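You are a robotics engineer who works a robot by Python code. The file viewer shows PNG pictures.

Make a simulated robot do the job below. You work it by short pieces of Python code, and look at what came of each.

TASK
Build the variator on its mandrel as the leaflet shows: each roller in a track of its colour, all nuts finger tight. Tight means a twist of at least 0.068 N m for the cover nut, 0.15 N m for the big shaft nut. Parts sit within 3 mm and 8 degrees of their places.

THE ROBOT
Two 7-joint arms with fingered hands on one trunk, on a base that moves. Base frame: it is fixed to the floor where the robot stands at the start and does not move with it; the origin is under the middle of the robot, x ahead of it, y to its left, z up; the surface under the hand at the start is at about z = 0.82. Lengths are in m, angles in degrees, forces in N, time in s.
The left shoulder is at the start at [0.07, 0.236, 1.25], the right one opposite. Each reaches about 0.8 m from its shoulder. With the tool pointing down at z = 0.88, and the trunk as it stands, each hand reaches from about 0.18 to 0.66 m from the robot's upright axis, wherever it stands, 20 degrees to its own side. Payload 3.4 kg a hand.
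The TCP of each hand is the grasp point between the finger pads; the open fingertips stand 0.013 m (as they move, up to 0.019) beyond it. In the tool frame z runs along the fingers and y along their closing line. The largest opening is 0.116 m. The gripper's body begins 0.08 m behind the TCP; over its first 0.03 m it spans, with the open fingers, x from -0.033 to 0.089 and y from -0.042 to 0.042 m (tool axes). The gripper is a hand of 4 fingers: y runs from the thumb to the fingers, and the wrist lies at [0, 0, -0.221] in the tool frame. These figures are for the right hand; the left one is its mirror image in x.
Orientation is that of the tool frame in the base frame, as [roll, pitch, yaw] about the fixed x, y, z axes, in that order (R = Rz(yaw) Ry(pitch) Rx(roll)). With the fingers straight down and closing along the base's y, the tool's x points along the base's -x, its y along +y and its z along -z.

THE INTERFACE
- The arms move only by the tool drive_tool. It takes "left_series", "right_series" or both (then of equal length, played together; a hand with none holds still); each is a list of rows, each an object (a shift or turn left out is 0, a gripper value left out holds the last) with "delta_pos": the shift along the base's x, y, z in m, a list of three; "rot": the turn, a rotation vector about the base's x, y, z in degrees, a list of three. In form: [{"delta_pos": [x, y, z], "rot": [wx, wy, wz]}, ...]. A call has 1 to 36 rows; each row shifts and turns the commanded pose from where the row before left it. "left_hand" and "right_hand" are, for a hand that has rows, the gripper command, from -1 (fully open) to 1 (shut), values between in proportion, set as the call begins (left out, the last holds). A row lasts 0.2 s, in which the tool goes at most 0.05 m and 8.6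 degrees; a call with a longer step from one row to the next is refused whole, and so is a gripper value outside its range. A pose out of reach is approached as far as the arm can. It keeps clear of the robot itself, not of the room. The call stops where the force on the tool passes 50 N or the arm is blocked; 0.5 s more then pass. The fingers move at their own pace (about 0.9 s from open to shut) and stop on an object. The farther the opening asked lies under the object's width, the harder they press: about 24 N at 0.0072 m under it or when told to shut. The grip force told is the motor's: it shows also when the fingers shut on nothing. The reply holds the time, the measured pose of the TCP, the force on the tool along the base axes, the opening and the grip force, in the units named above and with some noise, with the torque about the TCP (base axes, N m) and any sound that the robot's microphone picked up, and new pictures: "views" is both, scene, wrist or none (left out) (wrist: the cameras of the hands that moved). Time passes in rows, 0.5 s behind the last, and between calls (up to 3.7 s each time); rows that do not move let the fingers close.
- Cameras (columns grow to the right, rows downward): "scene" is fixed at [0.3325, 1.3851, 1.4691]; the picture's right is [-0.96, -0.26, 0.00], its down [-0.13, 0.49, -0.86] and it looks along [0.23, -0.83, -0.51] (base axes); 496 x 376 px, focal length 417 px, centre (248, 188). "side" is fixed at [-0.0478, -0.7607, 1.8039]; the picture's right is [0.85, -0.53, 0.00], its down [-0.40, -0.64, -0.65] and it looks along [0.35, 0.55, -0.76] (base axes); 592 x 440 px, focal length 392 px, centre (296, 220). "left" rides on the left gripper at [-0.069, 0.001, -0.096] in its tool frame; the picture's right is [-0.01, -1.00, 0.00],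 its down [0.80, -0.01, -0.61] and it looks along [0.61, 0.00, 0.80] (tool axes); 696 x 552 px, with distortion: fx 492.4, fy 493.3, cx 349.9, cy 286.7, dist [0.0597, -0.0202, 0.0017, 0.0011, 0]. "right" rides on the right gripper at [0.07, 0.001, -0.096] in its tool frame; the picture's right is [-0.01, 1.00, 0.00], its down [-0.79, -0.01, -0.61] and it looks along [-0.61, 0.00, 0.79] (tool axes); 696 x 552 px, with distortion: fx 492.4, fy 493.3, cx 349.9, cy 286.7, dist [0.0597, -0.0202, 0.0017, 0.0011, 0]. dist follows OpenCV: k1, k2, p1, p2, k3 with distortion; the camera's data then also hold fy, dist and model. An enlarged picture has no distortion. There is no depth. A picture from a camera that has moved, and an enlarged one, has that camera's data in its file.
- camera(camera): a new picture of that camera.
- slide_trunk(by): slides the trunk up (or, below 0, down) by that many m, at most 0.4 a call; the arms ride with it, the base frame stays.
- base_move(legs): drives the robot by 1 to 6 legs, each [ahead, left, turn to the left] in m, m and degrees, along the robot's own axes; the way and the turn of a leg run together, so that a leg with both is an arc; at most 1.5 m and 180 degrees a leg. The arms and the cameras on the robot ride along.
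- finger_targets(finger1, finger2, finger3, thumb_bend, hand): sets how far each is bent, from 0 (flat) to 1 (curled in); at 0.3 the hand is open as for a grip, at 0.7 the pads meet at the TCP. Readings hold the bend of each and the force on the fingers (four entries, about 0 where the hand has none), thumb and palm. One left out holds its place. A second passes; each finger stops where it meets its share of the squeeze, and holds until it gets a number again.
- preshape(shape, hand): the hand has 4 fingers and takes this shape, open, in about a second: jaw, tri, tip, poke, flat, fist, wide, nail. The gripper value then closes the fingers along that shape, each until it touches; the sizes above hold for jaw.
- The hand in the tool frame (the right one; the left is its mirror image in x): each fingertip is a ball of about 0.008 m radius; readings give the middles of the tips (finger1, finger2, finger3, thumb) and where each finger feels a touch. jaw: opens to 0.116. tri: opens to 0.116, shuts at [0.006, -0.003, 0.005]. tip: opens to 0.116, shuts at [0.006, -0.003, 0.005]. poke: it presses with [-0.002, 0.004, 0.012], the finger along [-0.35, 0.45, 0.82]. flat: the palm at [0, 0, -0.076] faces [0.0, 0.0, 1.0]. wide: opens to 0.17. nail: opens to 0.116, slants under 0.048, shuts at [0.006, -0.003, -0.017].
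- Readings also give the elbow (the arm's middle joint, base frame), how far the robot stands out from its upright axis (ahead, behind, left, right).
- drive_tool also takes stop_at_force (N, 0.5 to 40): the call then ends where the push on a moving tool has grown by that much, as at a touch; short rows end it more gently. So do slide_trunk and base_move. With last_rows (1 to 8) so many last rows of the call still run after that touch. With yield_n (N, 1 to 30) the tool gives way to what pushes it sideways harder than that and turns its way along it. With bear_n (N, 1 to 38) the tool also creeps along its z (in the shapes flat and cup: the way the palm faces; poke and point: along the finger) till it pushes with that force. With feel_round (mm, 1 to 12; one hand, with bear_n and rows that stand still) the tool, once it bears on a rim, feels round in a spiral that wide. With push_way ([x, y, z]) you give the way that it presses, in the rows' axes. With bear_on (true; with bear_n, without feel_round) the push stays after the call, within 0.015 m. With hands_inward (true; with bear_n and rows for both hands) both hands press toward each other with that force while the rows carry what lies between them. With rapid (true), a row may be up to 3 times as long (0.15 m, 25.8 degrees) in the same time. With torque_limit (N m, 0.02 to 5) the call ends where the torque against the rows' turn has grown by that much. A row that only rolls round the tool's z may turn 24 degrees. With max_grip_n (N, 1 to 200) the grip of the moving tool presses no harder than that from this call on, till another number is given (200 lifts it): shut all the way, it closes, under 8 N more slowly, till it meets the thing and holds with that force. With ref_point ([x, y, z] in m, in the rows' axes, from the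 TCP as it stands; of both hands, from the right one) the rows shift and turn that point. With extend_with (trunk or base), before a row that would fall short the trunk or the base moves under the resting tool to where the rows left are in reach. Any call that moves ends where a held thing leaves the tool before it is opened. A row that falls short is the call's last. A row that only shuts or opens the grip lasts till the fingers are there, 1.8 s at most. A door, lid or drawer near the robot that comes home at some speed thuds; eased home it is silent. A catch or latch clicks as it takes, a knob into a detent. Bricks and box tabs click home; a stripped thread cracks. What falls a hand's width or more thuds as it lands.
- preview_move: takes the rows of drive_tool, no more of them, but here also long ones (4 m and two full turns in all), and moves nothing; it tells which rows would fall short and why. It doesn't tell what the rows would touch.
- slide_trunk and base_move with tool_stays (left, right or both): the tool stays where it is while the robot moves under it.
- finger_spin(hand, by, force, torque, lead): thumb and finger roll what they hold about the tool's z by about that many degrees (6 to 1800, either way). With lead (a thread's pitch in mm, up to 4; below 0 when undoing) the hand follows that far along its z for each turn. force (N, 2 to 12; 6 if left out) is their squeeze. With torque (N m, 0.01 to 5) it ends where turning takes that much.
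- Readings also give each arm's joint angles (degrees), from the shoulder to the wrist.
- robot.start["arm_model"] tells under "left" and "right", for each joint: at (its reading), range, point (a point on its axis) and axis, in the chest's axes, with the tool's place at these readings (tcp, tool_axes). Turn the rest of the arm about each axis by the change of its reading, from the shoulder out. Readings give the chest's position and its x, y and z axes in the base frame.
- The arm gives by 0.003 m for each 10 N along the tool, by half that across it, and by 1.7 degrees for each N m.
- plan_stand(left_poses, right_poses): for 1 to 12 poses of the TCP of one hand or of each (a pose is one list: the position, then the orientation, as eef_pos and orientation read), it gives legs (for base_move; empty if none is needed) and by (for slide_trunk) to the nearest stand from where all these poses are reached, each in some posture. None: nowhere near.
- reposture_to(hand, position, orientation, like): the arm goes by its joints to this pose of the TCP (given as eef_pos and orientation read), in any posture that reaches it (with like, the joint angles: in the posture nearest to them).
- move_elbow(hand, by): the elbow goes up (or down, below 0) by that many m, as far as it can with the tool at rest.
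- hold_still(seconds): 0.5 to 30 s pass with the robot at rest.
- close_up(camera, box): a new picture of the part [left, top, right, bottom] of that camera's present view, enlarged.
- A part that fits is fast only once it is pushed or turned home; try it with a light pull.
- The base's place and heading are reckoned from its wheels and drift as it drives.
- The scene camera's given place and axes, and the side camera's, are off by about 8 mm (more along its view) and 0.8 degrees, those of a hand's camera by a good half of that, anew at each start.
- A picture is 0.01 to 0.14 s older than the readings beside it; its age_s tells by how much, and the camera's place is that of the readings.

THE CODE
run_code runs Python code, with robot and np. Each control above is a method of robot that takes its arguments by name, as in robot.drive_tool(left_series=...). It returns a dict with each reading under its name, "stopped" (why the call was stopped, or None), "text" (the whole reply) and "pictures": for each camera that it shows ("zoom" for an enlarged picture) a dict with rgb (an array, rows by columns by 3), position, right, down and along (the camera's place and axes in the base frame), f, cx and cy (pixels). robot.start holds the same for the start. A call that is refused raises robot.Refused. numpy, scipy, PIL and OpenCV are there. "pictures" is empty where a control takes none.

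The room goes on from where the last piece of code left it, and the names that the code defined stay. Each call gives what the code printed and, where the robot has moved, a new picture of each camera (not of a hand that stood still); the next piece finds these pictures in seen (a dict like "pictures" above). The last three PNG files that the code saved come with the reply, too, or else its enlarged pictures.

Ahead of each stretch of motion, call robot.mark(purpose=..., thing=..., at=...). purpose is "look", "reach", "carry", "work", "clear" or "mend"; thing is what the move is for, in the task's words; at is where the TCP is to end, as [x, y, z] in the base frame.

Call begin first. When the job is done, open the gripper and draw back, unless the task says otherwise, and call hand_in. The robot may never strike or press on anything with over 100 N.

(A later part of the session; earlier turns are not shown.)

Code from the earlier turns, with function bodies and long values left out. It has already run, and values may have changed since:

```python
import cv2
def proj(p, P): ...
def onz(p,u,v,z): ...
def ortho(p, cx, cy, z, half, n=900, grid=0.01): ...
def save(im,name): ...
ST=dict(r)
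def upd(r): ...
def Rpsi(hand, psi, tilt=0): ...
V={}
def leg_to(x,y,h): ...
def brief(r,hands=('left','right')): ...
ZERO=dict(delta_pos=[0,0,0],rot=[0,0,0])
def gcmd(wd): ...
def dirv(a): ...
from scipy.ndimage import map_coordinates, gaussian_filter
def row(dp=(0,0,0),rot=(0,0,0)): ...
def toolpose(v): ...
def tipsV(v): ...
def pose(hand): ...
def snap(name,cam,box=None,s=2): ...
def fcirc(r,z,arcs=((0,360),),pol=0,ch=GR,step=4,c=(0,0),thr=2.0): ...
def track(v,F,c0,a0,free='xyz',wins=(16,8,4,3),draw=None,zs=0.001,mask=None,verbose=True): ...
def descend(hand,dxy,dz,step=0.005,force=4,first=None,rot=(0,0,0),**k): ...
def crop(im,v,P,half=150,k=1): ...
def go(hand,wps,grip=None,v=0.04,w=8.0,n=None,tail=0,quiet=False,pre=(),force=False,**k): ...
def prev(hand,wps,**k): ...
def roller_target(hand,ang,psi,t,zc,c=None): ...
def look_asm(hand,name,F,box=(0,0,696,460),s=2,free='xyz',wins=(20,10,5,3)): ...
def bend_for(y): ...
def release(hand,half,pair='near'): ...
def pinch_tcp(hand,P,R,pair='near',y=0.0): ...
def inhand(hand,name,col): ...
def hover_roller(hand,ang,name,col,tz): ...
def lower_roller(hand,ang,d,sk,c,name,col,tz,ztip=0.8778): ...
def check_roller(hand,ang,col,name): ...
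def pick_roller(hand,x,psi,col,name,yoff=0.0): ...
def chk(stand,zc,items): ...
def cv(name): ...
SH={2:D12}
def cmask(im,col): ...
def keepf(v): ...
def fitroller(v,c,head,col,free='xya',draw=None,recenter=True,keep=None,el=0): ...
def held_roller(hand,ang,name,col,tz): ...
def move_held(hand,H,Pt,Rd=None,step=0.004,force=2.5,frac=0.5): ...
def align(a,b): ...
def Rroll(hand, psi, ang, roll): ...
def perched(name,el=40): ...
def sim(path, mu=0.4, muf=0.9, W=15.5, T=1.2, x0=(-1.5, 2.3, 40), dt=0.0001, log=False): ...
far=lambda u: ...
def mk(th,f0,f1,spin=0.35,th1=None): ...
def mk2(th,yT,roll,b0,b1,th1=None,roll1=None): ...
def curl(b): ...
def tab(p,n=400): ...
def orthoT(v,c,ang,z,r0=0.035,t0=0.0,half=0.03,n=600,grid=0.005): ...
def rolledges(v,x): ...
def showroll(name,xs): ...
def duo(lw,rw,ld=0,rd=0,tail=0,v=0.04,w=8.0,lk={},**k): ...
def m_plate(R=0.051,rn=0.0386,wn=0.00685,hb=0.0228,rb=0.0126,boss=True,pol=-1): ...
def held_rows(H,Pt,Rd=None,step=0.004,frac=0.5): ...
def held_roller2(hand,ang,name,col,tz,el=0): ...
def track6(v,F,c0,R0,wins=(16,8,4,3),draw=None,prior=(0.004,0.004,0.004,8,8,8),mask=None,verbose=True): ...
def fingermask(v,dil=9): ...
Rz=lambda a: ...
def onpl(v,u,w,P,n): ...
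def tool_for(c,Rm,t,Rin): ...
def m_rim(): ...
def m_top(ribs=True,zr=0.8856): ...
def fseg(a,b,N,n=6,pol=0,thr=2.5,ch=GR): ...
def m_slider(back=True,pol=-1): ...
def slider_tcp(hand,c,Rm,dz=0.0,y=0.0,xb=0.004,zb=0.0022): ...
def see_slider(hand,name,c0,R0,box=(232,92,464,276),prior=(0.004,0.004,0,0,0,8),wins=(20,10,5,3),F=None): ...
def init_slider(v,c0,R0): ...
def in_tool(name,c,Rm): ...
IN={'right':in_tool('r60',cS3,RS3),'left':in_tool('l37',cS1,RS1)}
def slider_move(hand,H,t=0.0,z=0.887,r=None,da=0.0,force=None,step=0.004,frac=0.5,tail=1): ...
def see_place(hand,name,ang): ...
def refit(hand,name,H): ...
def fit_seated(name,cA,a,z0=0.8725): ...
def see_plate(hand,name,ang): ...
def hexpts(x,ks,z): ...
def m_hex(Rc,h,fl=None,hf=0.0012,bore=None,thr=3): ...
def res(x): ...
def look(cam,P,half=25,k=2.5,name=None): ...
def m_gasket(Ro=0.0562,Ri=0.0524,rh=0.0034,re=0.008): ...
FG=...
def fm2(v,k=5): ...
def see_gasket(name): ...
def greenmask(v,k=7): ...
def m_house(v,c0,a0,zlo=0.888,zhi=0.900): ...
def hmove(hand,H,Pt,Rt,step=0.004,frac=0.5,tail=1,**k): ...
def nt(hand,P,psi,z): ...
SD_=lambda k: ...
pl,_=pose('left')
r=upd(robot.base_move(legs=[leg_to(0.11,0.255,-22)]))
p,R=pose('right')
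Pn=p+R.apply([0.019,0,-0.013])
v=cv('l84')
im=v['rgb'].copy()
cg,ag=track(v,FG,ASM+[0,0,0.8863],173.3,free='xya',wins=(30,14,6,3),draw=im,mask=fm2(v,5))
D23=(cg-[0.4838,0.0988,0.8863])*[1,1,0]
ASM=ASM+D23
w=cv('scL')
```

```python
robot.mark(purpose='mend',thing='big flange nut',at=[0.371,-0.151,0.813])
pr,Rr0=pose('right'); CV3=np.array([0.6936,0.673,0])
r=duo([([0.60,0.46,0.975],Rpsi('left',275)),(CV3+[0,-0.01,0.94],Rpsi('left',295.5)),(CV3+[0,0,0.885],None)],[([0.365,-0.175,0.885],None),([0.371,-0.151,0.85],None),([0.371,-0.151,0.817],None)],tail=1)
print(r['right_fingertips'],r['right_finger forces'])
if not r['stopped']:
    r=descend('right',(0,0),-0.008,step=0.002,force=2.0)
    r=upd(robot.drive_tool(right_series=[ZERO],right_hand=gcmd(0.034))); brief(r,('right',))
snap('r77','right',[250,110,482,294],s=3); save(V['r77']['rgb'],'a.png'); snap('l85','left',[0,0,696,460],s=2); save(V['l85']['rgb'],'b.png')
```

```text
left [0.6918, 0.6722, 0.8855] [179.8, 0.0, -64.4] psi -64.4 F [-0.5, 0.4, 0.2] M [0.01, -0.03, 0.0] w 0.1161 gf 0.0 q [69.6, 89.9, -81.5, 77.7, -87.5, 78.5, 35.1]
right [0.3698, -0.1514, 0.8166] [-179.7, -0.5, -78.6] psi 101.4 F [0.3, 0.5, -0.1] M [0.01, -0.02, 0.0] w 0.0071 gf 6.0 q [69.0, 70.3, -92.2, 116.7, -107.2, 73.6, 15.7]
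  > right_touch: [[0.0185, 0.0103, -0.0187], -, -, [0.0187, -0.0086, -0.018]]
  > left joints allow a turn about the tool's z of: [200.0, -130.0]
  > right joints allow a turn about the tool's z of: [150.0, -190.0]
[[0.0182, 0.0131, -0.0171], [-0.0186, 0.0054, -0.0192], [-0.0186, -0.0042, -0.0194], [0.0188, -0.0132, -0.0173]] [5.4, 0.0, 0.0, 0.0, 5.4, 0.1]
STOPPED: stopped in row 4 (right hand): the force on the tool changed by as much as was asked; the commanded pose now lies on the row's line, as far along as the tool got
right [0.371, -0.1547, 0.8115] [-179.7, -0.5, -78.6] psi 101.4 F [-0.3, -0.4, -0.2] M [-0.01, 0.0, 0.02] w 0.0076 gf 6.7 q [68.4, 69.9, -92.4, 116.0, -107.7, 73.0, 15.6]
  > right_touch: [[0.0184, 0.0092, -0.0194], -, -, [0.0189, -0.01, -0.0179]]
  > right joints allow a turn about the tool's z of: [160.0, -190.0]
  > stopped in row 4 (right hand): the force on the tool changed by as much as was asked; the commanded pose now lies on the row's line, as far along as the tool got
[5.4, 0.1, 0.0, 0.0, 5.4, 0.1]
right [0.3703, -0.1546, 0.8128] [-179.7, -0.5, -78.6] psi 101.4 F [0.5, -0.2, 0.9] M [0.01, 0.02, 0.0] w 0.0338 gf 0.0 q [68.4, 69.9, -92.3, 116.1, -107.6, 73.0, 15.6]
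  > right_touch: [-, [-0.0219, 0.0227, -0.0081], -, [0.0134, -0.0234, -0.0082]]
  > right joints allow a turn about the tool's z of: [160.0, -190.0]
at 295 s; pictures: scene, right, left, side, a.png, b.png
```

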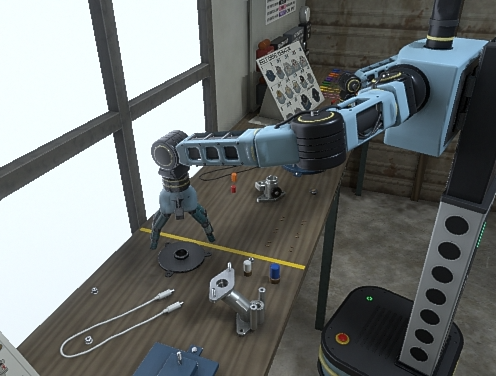

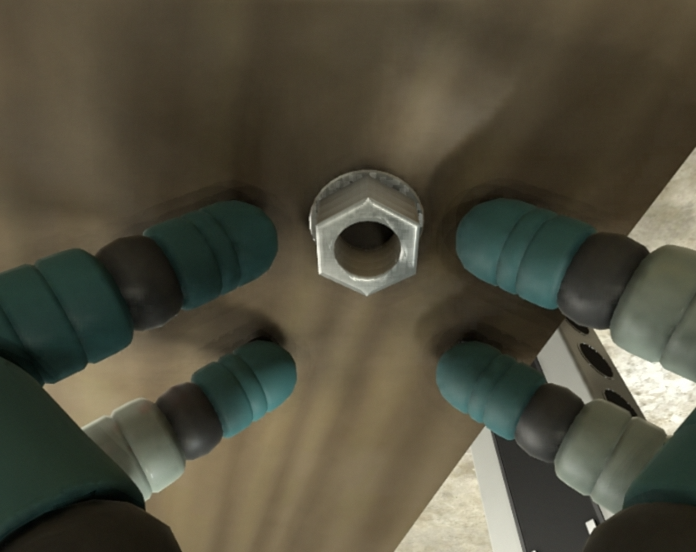

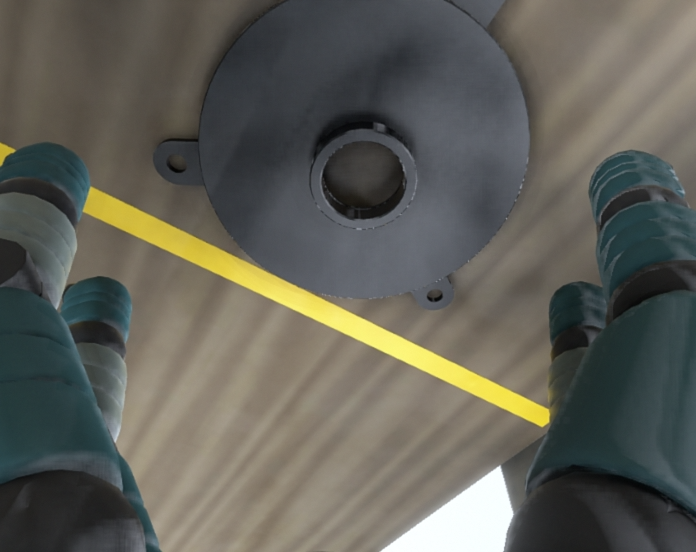

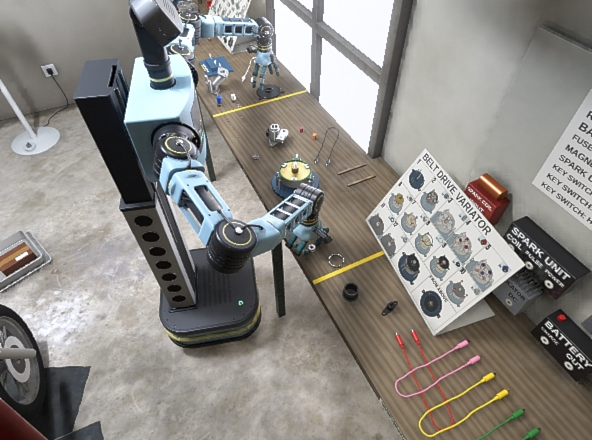

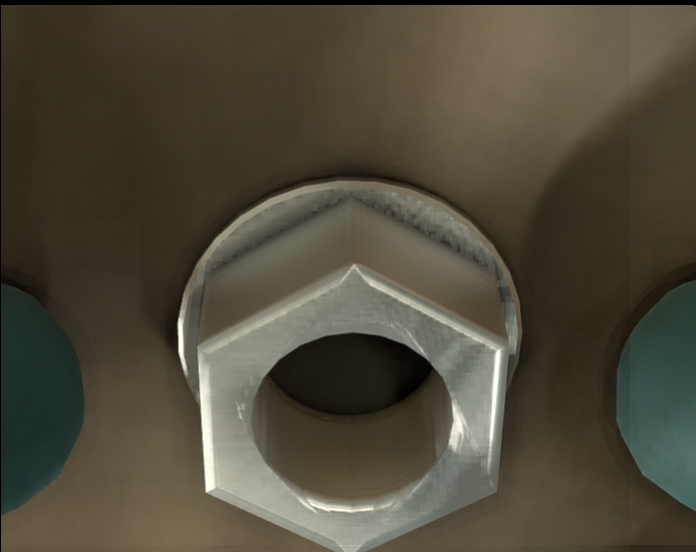

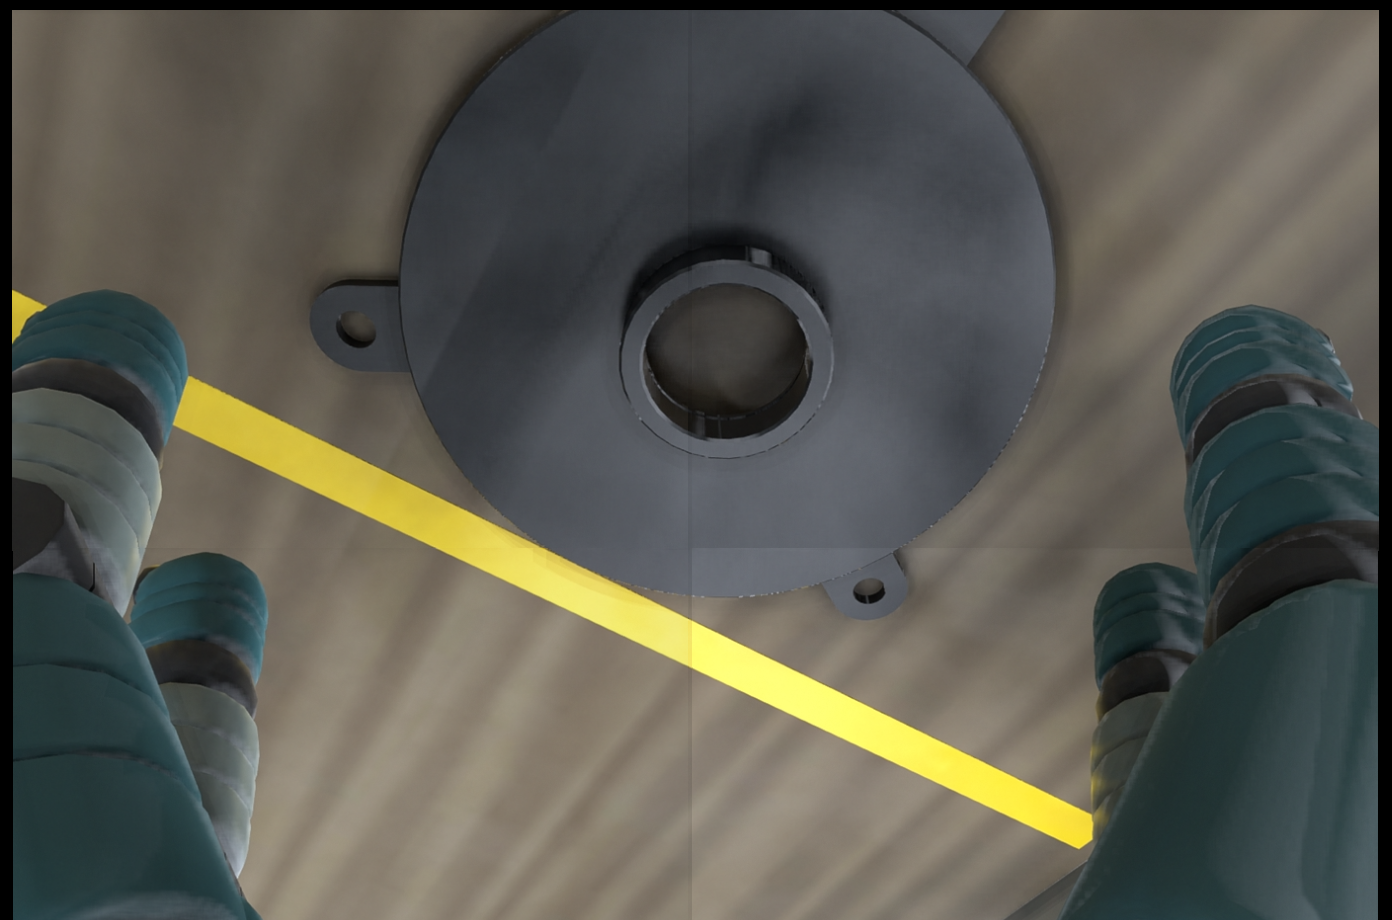

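```python
v=cv('l85'); BR=(-1.0,0.0,1.0)
def m_ears(he=0.003): 
    F=[]
    for k in range(3):
        cc=tuple(0.065*dirv(120*k)[:2]); F+=[fcirc(0.0035,he,c=cc,pol=0,step=20,thr=2),fcirc(0.008,he,arcs=[(120*k-90,120*k+90)],c=cc,pol=1,step=12,thr=2)]
    return F
im=v['rgb'].copy(); cC,aC=track(v,m_ears(),CV3+[0,0,0.8205],205.5,free='xya',wins=(40,20,8,4,3),draw=im,mask=fm2(v,5)*False); save(im,'a.png')
save(np.hstack([orthoT(v,cC*[1,1,0],aC,z,r0=0.0,half=0.076,n=900,grid=0.01) for z in (0.8275,0.835)]),'b.png')
w=cv('scCov'); save(np.hstack([orthoT(w,cC*[1,1,0],aC,z,r0=0.0,half=0.076,n=640,grid=0.01) for z in (0.8235,0.8275,0.835)]),'c.png')
```

```text
track [  0.6995   0.6729   0.8205 205.2219] inl 35/50 med 0.49
at 295 s; pictures: a.png, b.png, c.png
```

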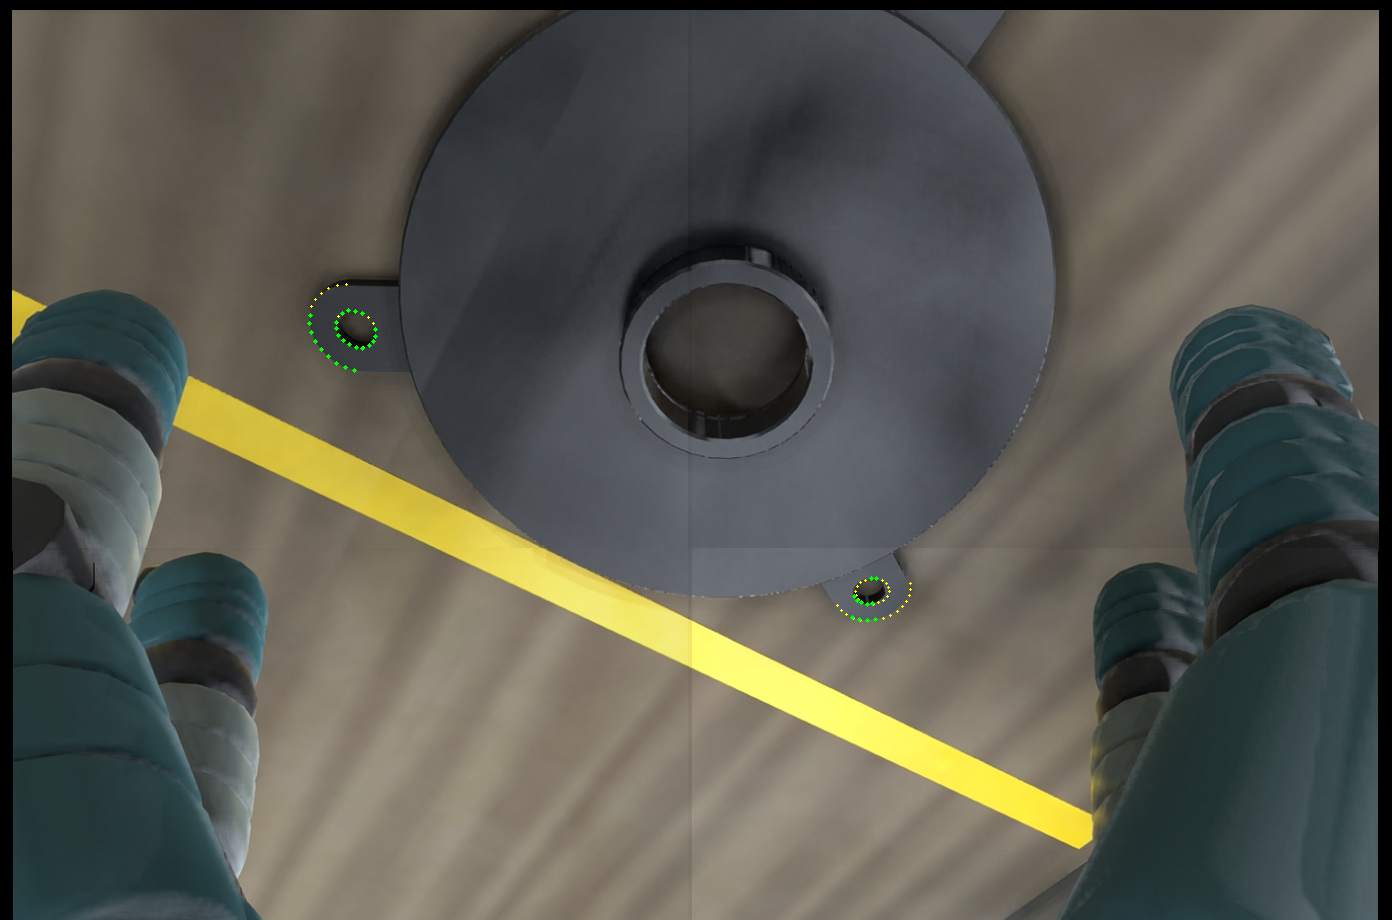

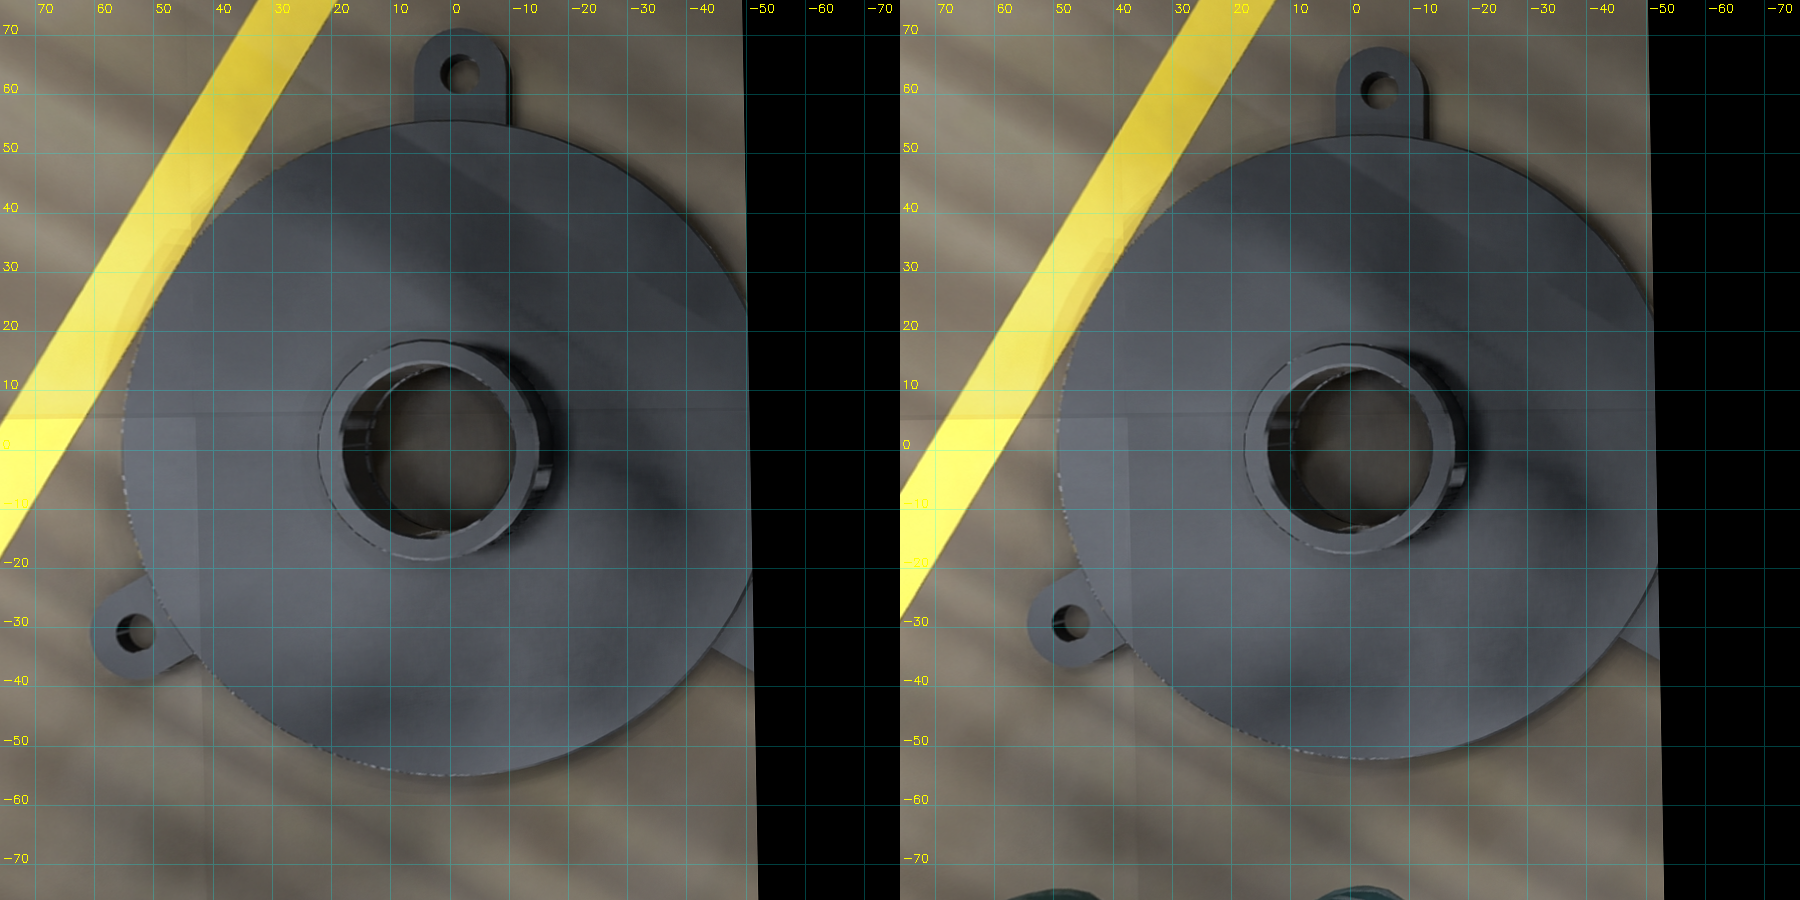

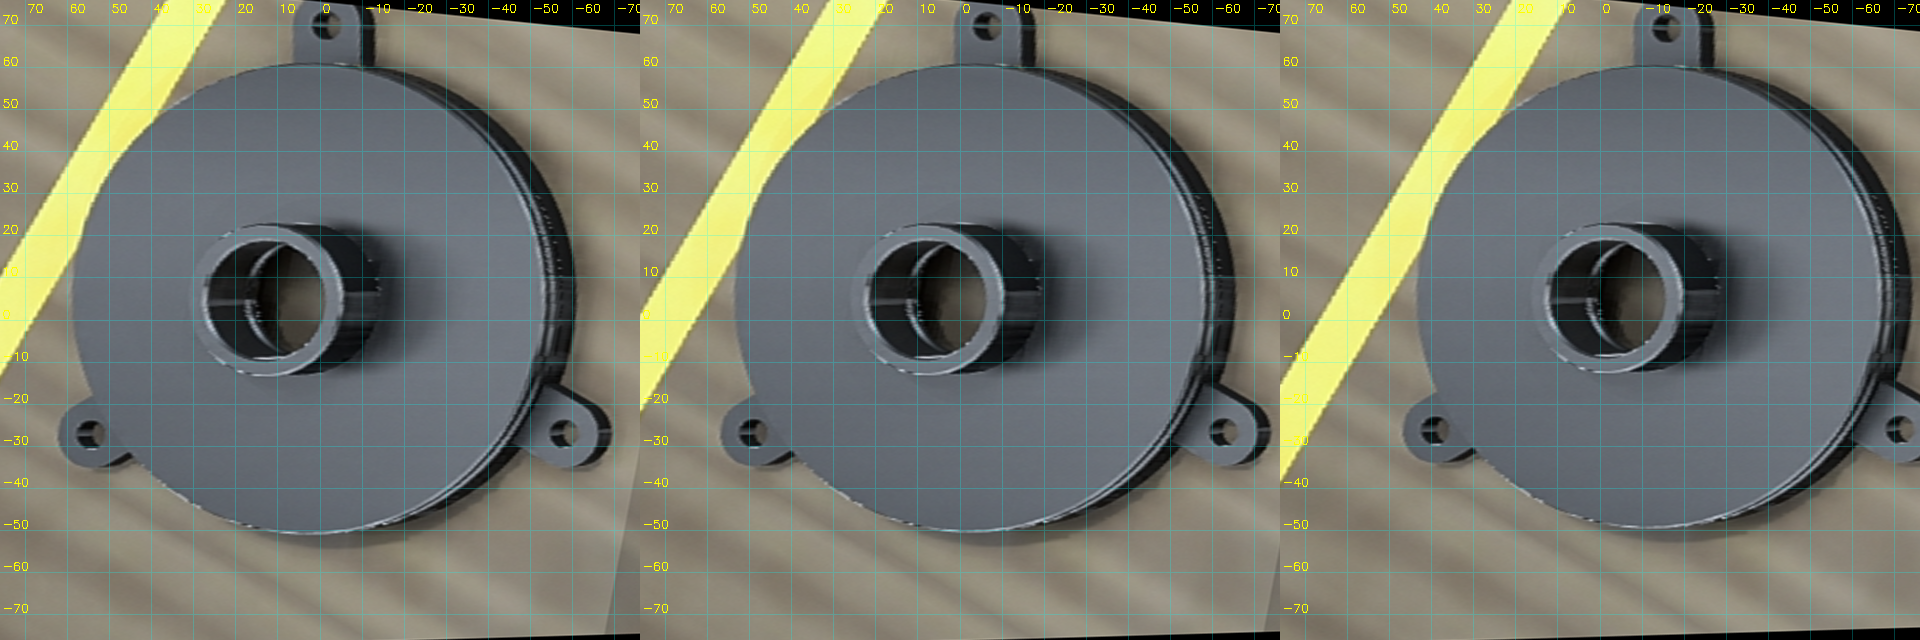

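```python
def m_cover(he=0.0025,hd=0.0057,hb=0.0135,Rd=0.0558):
    return m_ears(he)+[fcirc(Rd,hd,pol=0,step=4,thr=2),fcirc(0.0178,hb,pol=0,step=10,thr=2),fcirc(0.0141,hb,pol=0,step=10,thr=2)]
FC=m_cover()
im=v['rgb'].copy(); cC,aC=track(v,FC,cC,aC,free='xya',wins=(8,4,3),draw=im); 
robot.mark(purpose='reach',thing='black cover',at=[float(cC[0]),float(cC[1]),0.834])
pl,_=pose('left'); pr,_=pose('right'); d=cC-tipsV(V['l85']).mean(0); print(d)
r=duo([(pl+[d[0],d[1],-0.025],Rpsi('left',aC+90)),([pl[0]+d[0],pl[1]+d[1],0.838],None)],[(pr+[0,0,0.045],None)],v=0.015,tail=1)
snap('l86','left',[0,0,696,460],s=2); v=cv('l86'); im=v['rgb'].copy(); cC,aC=track(v,FC,cC,aC,free='xya',wins=(16,8,4,3),draw=im); save(im,'a.png'); print(cC-tipsV(V['l86']).mean(0))
```

```text
track [  0.6996   0.6725   0.8205 205.106 ] inl 143/181 med 0.65
[ 0.0068  0.0005 -0.0608]
left [0.6974, 0.6716, 0.8387] [-180.0, 0.0, -64.9] psi -64.9 F [-0.1, 0.7, 0.5] M [-0.03, 0.0, 0.0] w 0.1161 gf 0.0 q [65.0, 85.7, -84.1, 72.5, -86.0, 71.2, 33.1]
right [0.37, -0.1557, 0.8569] [-179.6, -0.5, -78.6] psi 101.4 F [-0.1, 0.0, 0.7] M [0.0, -0.01, 0.0] w 0.0341 gf 0.0 q [72.1, 72.5, -88.6, 119.8, -103.1, 78.9, 15.1]
  > left joints allow a turn about the tool's z of: [200.0, -130.0]
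  > right joints allow a turn about the tool's z of: [150.0, -180.0]
track [  0.6991   0.672    0.8205 205.124 ] inl 148/190 med 0.76
[-0.0003  0.0003 -0.0137]
at 296 s; pictures: scene, right, left, side, a.png
```

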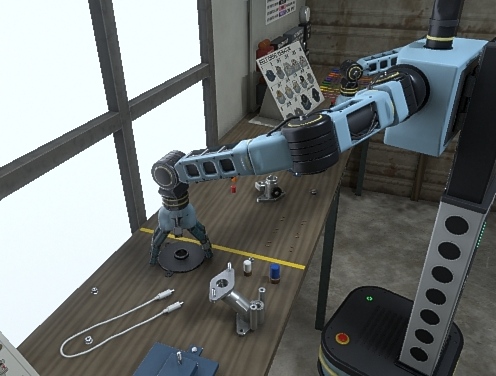

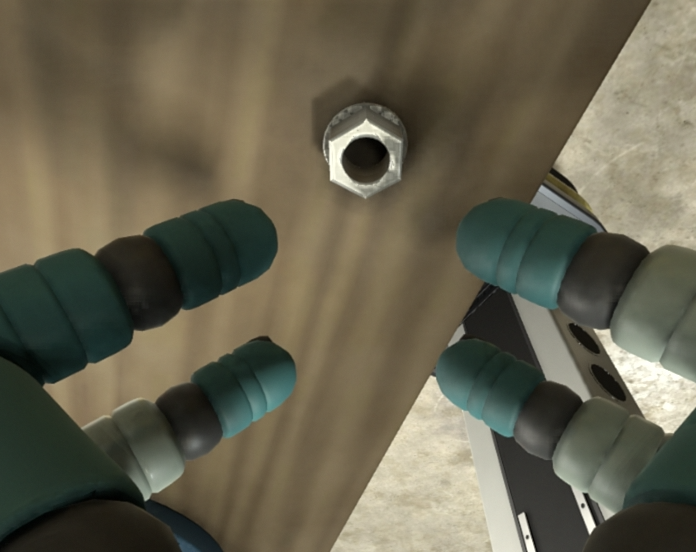

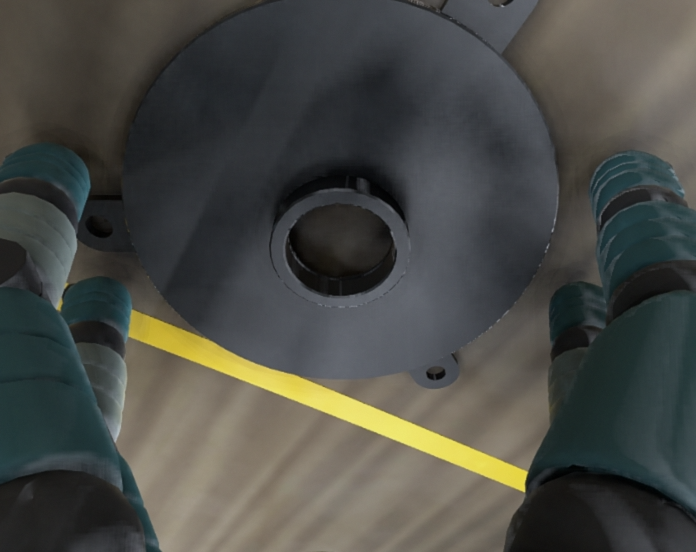

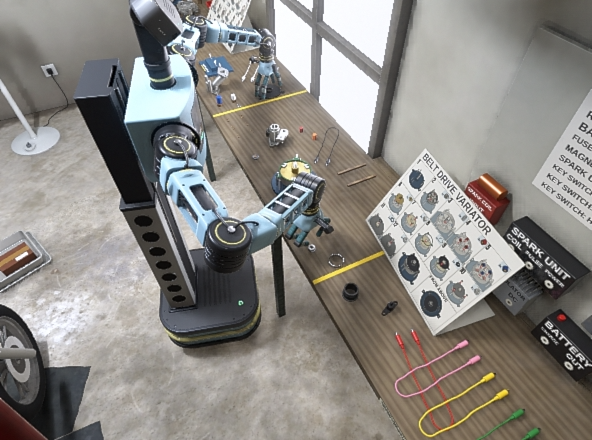

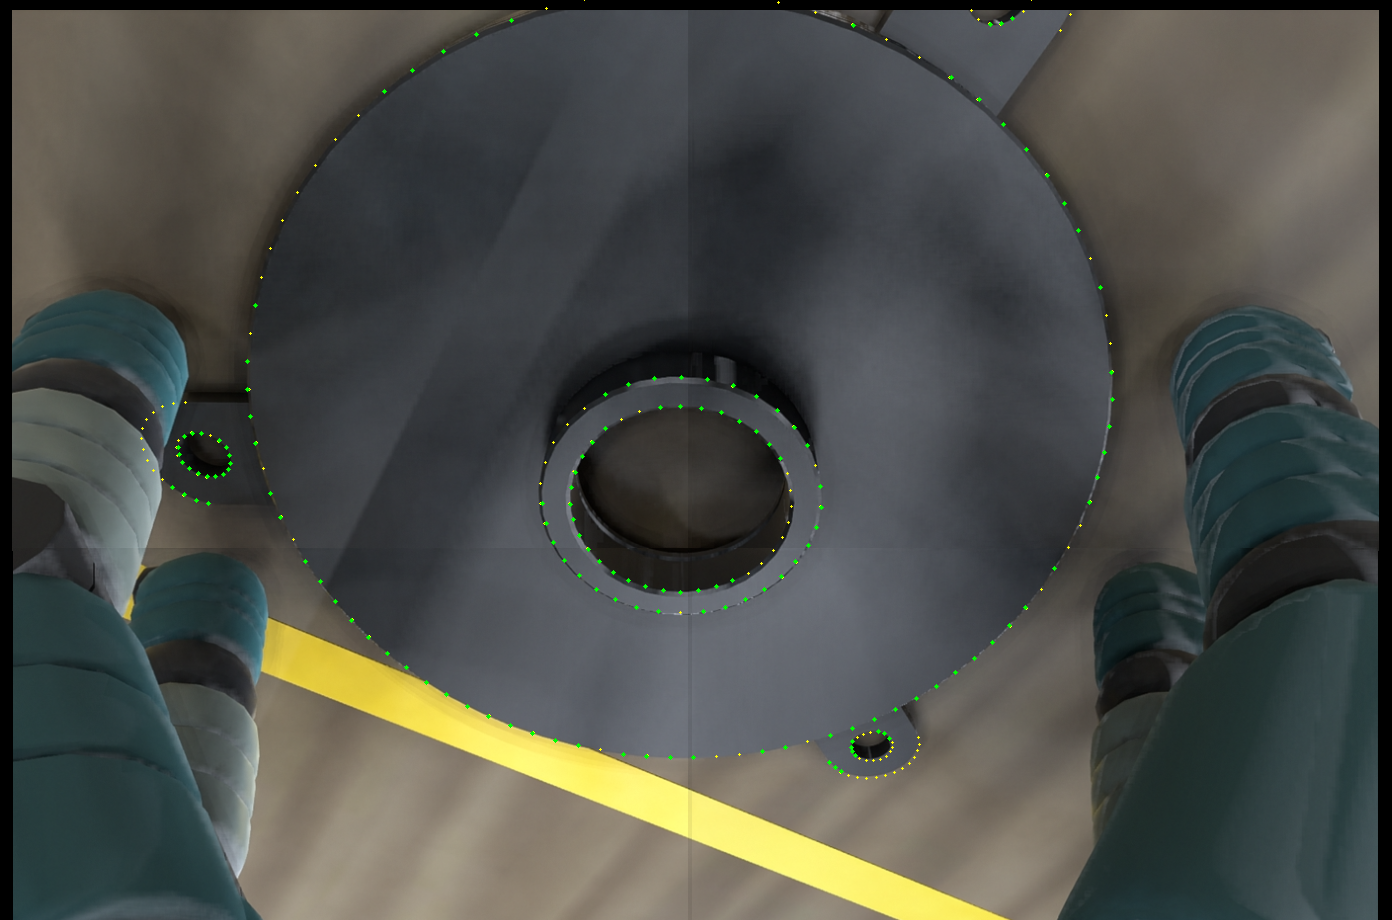

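```python
r=descend('left',(-0.0003,0.0003),-0.009,step=0.002,force=3)
r=upd(robot.drive_tool(left_series=[ZERO],left_hand=gcmd(0.09),max_grip_n=6,bear_n=4)); brief(r,('left',)); print(r['left_fingertips'],r['left_finger forces'],r['left_bend'])
def see_cover(name,c0=None,R0=None,prior=(0.003,0.003,0.002,2,2,3)):
    snap(name,'left',[0,0,696,460],s=2); v=cv(name); im=v['rgb'].copy(); p,R=toolpose(V[name])
    if c0 is None: c0=p+R.apply(IN['left'][0]); R0=R*IN['left'][1]
    cg,Rg=track6(v,FC,c0,R0,prior=prior,wins=(12,6,3),draw=im,mask=fm3(v)); IN['left']=in_tool(name,cg,Rg); print('in tool',(IN['left'][0]*1000).round(1))
    return v,im,dict(P=cg,Rm=Rg,p=p,R=R)
def fm3(v,k=5):
    im=gaussian_filter(v['rgb'].astype(np.float32),(1,1,0)); r_,g_,b_=im[...,0],im[...,1],im[...,2]
    m=(g_>r_*1.25+2)&(b_>r_*1.25+2); m=cv2.morphologyEx(m.astype(np.uint8),cv2.MORPH_OPEN,np.ones((5,5),np.uint8))
    return cv2.dilate(m,np.ones((k,k),np.uint8))>0
v,im,HC_=see_cover('l87',cC,Rz(aC)); save(im,'a.png'); print(tipsV(V['l87']).round(4))
```

```text
STOPPED: stopped in row 5 (left hand): the force on the tool changed by as much as was asked; the commanded pose now lies on the row's line, as far along as the tool got
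left [0.6981, 0.6717, 0.8311] [-180.0, 0.0, -64.9] psi -64.9 F [-0.2, 0.0, 1.1] M [-0.01, 0.0, 0.0] w 0.1132 gf 0.1 q [64.2, 85.2, -84.4, 71.9, -85.7, 70.1, 32.8]
  > left joints allow a turn about the tool's z of: [200.0, -140.0]
  > stopped in row 5 (left hand): the force on the tool changed by as much as was asked; the commanded pose now lies on the row's line, as far along as the tool got
[0.0, 0.1, 0.0, 0.0, 0.1, 0.1]
left [0.6973, 0.6731, 0.8326] [-180.0, 0.0, -64.9] psi -64.9 F [-0.8, -0.3, 3.4] M [-0.01, 0.01, -0.02] w 0.1047 gf 5.1 q [64.2, 85.2, -84.3, 71.8, -85.7, 70.2, 32.8]
  > left_touch: [[-0.0175, 0.0538, 0.0085], [0.0168, 0.0531, 0.0076], [0.0172, -0.0532, 0.0081], [-0.0169, -0.0526, 0.0082]]
  > left joints allow a turn about the tool's z of: [200.0, -140.0]
[[-0.0187, 0.0573, 0.0055], [0.0185, 0.0576, 0.0051], [0.0194, -0.0579, 0.0054], [-0.0184, -0.0585, 0.0068]] [3.7, 3.4, 3.7, 0.0, 2.5, 0.0] [0.36, 0.35, 0.36, 0.34]
track6 [0.6985 0.6722 0.8205] ang -154.6 lean(x,y) 0.2 -0.4 inl 127/159 med 0.79
in tool [ 0.7  0.2 12.4]
[[0.6385 0.6657 0.8272]
 [0.654  0.6319 0.8277]
 [0.759  0.6799 0.8277]
 [0.7436 0.7144 0.8262]]
at 299 s; pictures: scene, left, side, a.png
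```

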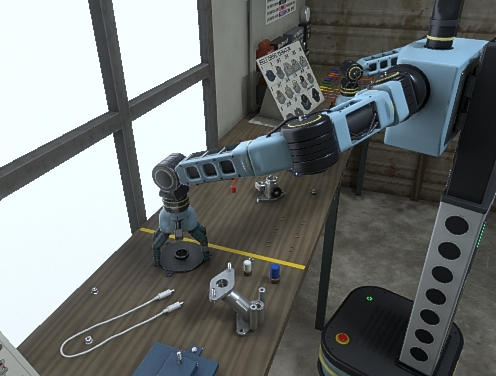

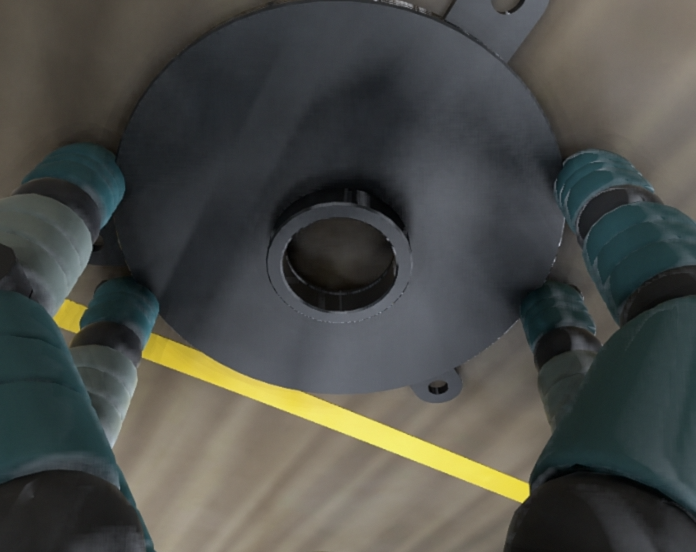

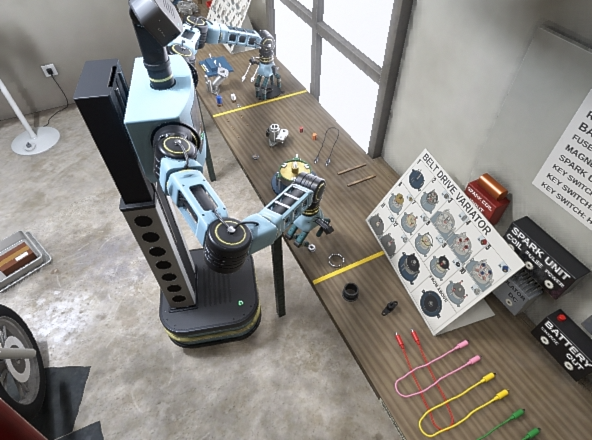

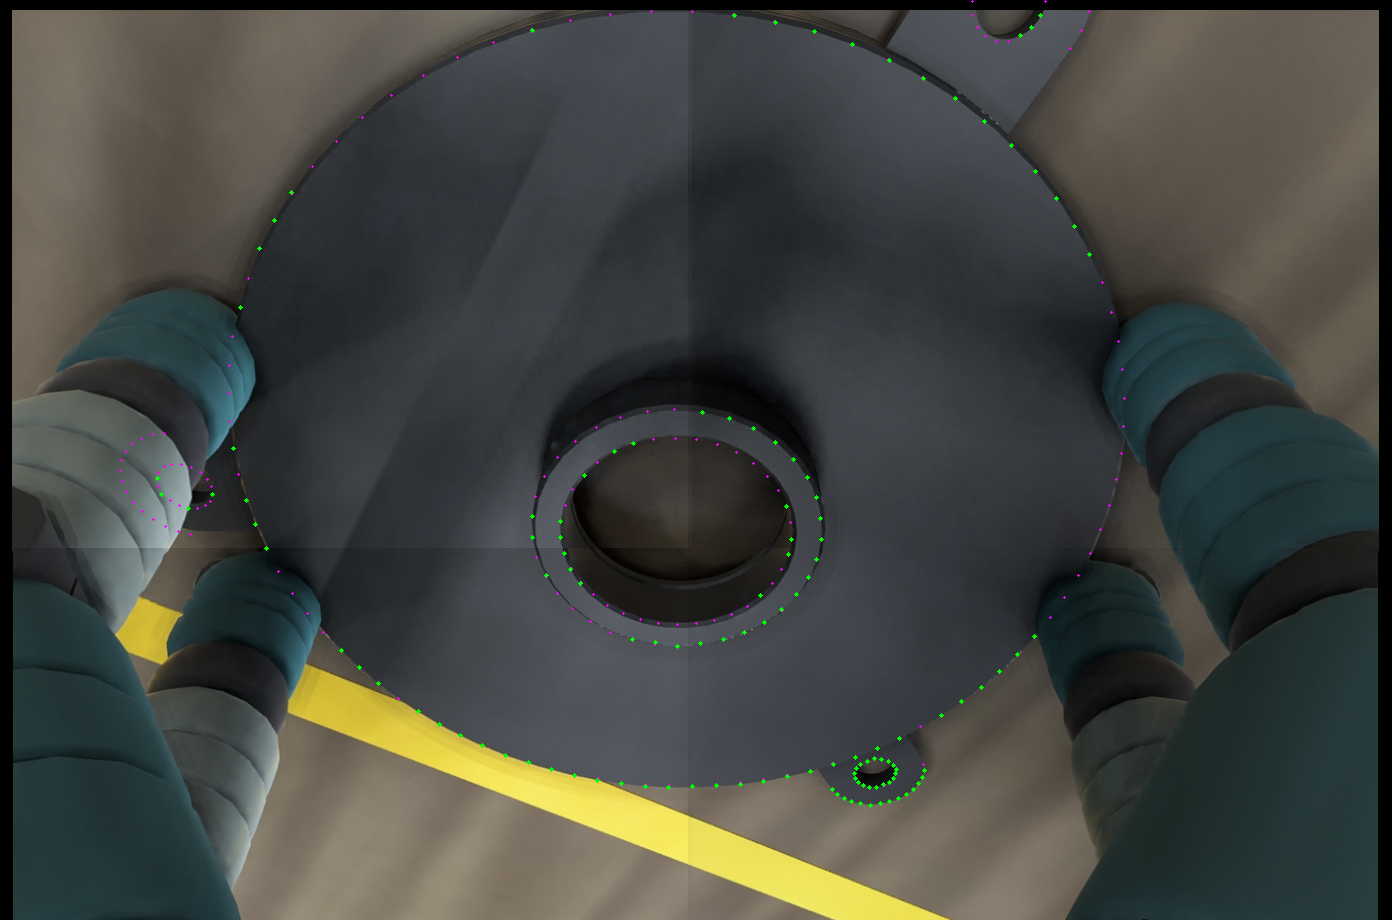

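```python
robot.mark(purpose='carry',thing='black cover',at=[0.485,0.10,0.935])
r=upd(robot.drive_tool(left_series=[row((0,0,0.004)),row((0,0,0.006)),row((0,0,0.006))])); brief(r,('left',)); print(r['left_fingertips'],r['left_finger forces'])
v,im,HC_=see_cover('l88'); save(im,'a.png')
```

```text
STOPPED: stopped in row 3 (left hand): the held thing left the tool; the commanded pose is now the measured one
left [0.6987, 0.6739, 0.8461] [-179.9, 0.0, -64.9] psi -64.9 F [0.2, -0.3, 0.6] M [-0.01, 0.02, 0.03] w 0.0924 gf 5.6 q [65.1, 86.3, -83.2, 73.0, -86.2, 72.1, 33.1]
  > left joints allow a turn about the tool's z of: [200.0, -130.0]
  > stopped in row 3 (left hand): the held thing left the tool; the commanded pose is now the measured one
[[-0.0188, 0.0517, 0.0062], [0.019, 0.0502, 0.0058], [0.0191, -0.05, 0.0047], [-0.0188, -0.0533, 0.0045]] [0.0, 0.0, 0.0, 0.0, 0.1, 0.0]
track6 [0.6999 0.6738 0.8335] ang -154.9 lean(x,y) 0.8 -1.0 inl 23/31 med 0.50
in tool [ 0.5 -0.5 12.7]
at 300 s; pictures: scene, left, side, a.png
```

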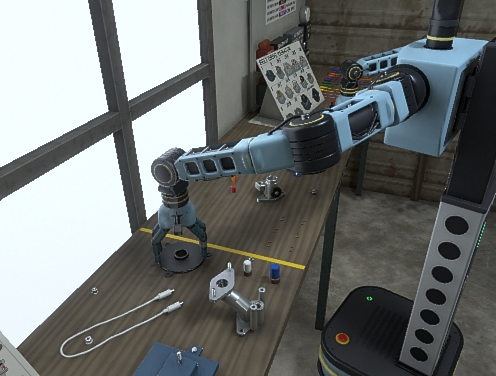

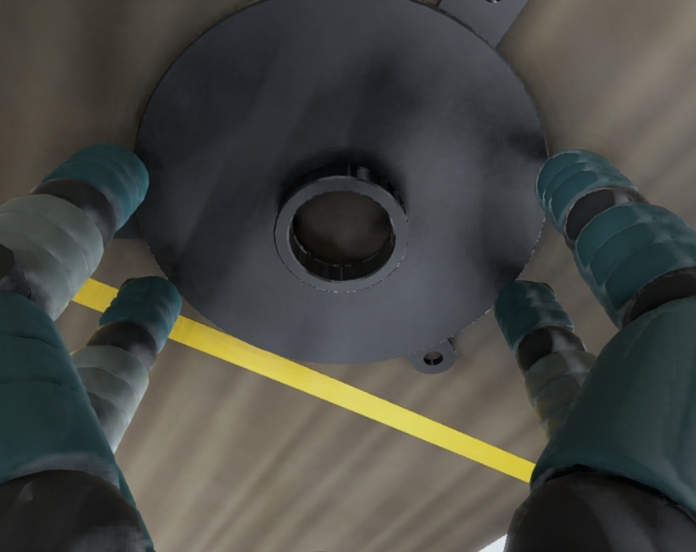

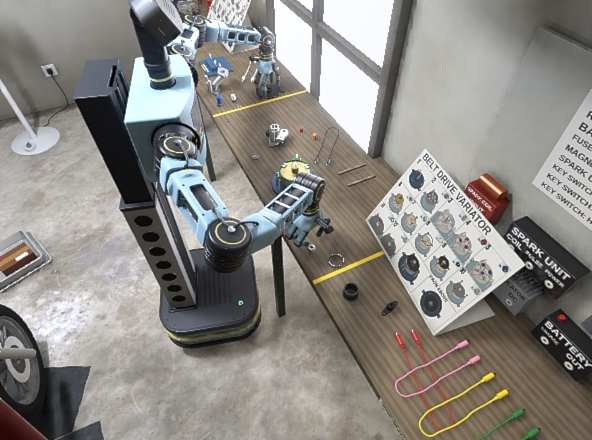

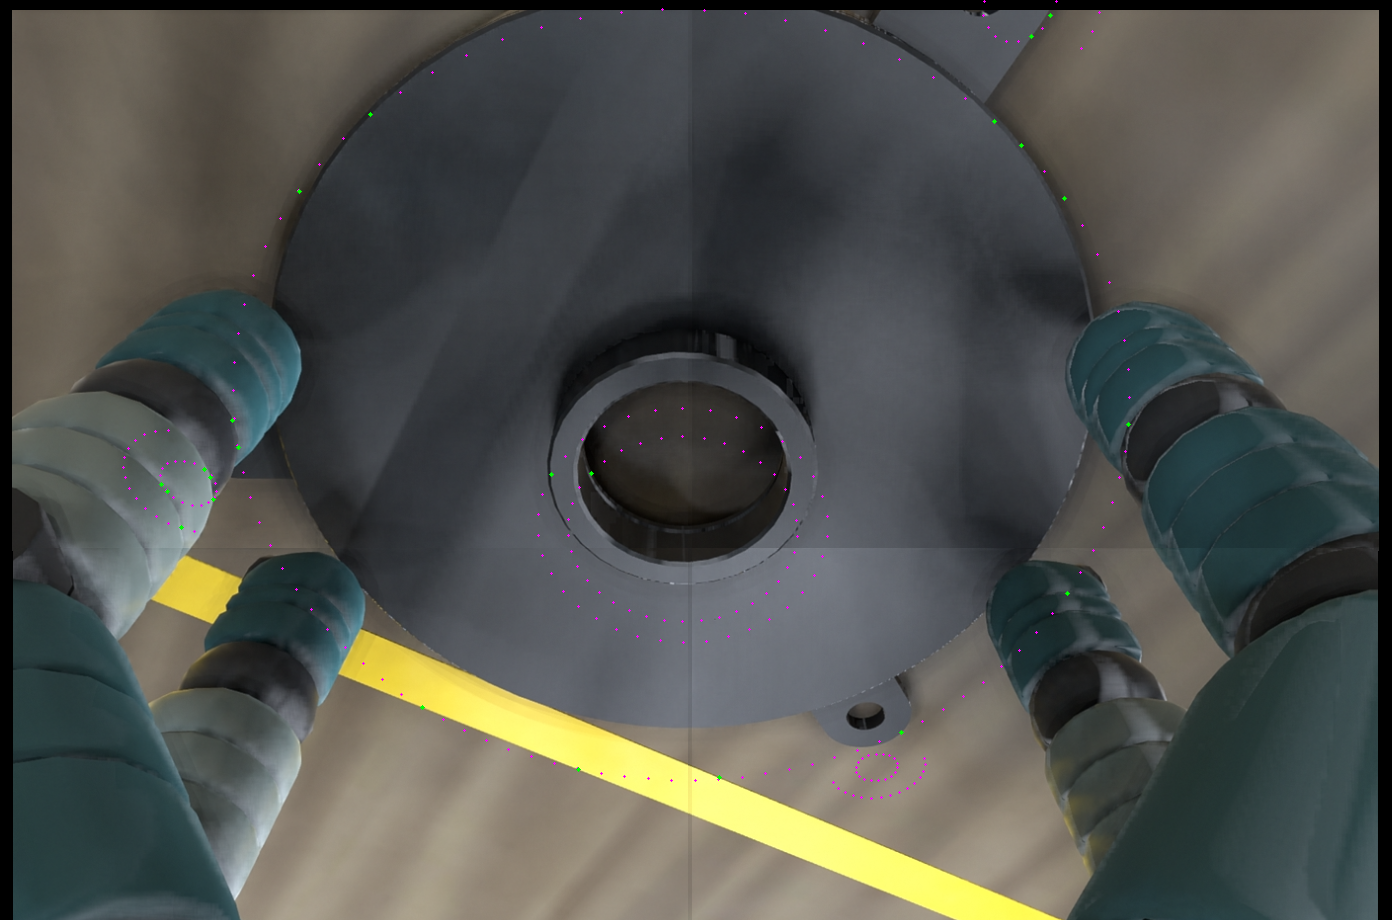

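```python
v=cv('l88'); im=v['rgb'].copy(); cC,aC=track(v,FC,cC,aC,free='xya',wins=(16,8,4,3),draw=im,mask=fm3(v))
Rc_=Rpsi('left',aC+110); Pc_=pinch_tcp('left',[cC[0],cC[1],0.8385],Rc_); print(Pc_)
robot.mark(purpose='mend',thing='black cover',at=[float(x) for x in Pc_])
pl,_=pose('left'); r=go('left',[((pl+Pc_)/2*[1,1,0]+[0,0,0.848],Rpsi('left',aC+100)),(Pc_,Rc_)],grip=gcmd(0.048),v=0.01,w=5,tail=1); print(r['left_fingertips'])
snap('l89','left',[0,0,696,460],s=2); v=cv('l89'); im=v['rgb'].copy(); cC,aC=track(v,FC,cC,aC,free='xya',wins=(16,8,4,3),draw=im,mask=fm3(v)); save(im,'a.png'); T=tipsV(V['l89']); print(cC-(T[0]+T[3])/2)
save(look('scene',[cC[0],cC[1],0.84],30,2.5),'b.png')
```

```text
track [  0.7      0.6738   0.8205 204.9462] inl 114/165 med 1.06
[0.7134 0.6604 0.8435]
left [0.7112, 0.6597, 0.8417] [-180.0, 0.1, -45.1] psi -45.1 F [0.3, -1.2, -0.8] M [0.0, -0.03, -0.03] w 0.0471 gf 0.1 q [65.1, 82.8, -82.0, 70.5, -87.4, 73.0, 54.1]
  > left joints allow a turn about the tool's z of: [220.0, -110.0]
[[-0.0188, 0.0325, 0.0054], [0.0192, 0.0312, 0.0033], [0.0185, -0.032, 0.0047], [-0.0192, -0.0312, 0.005]]
track [  0.6993   0.6742   0.8205 204.9662] inl 97/147 med 0.93
[ 0.001   0.0014 -0.0171]
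at 302 s; pictures: scene, left, side, a.png, b.png
```

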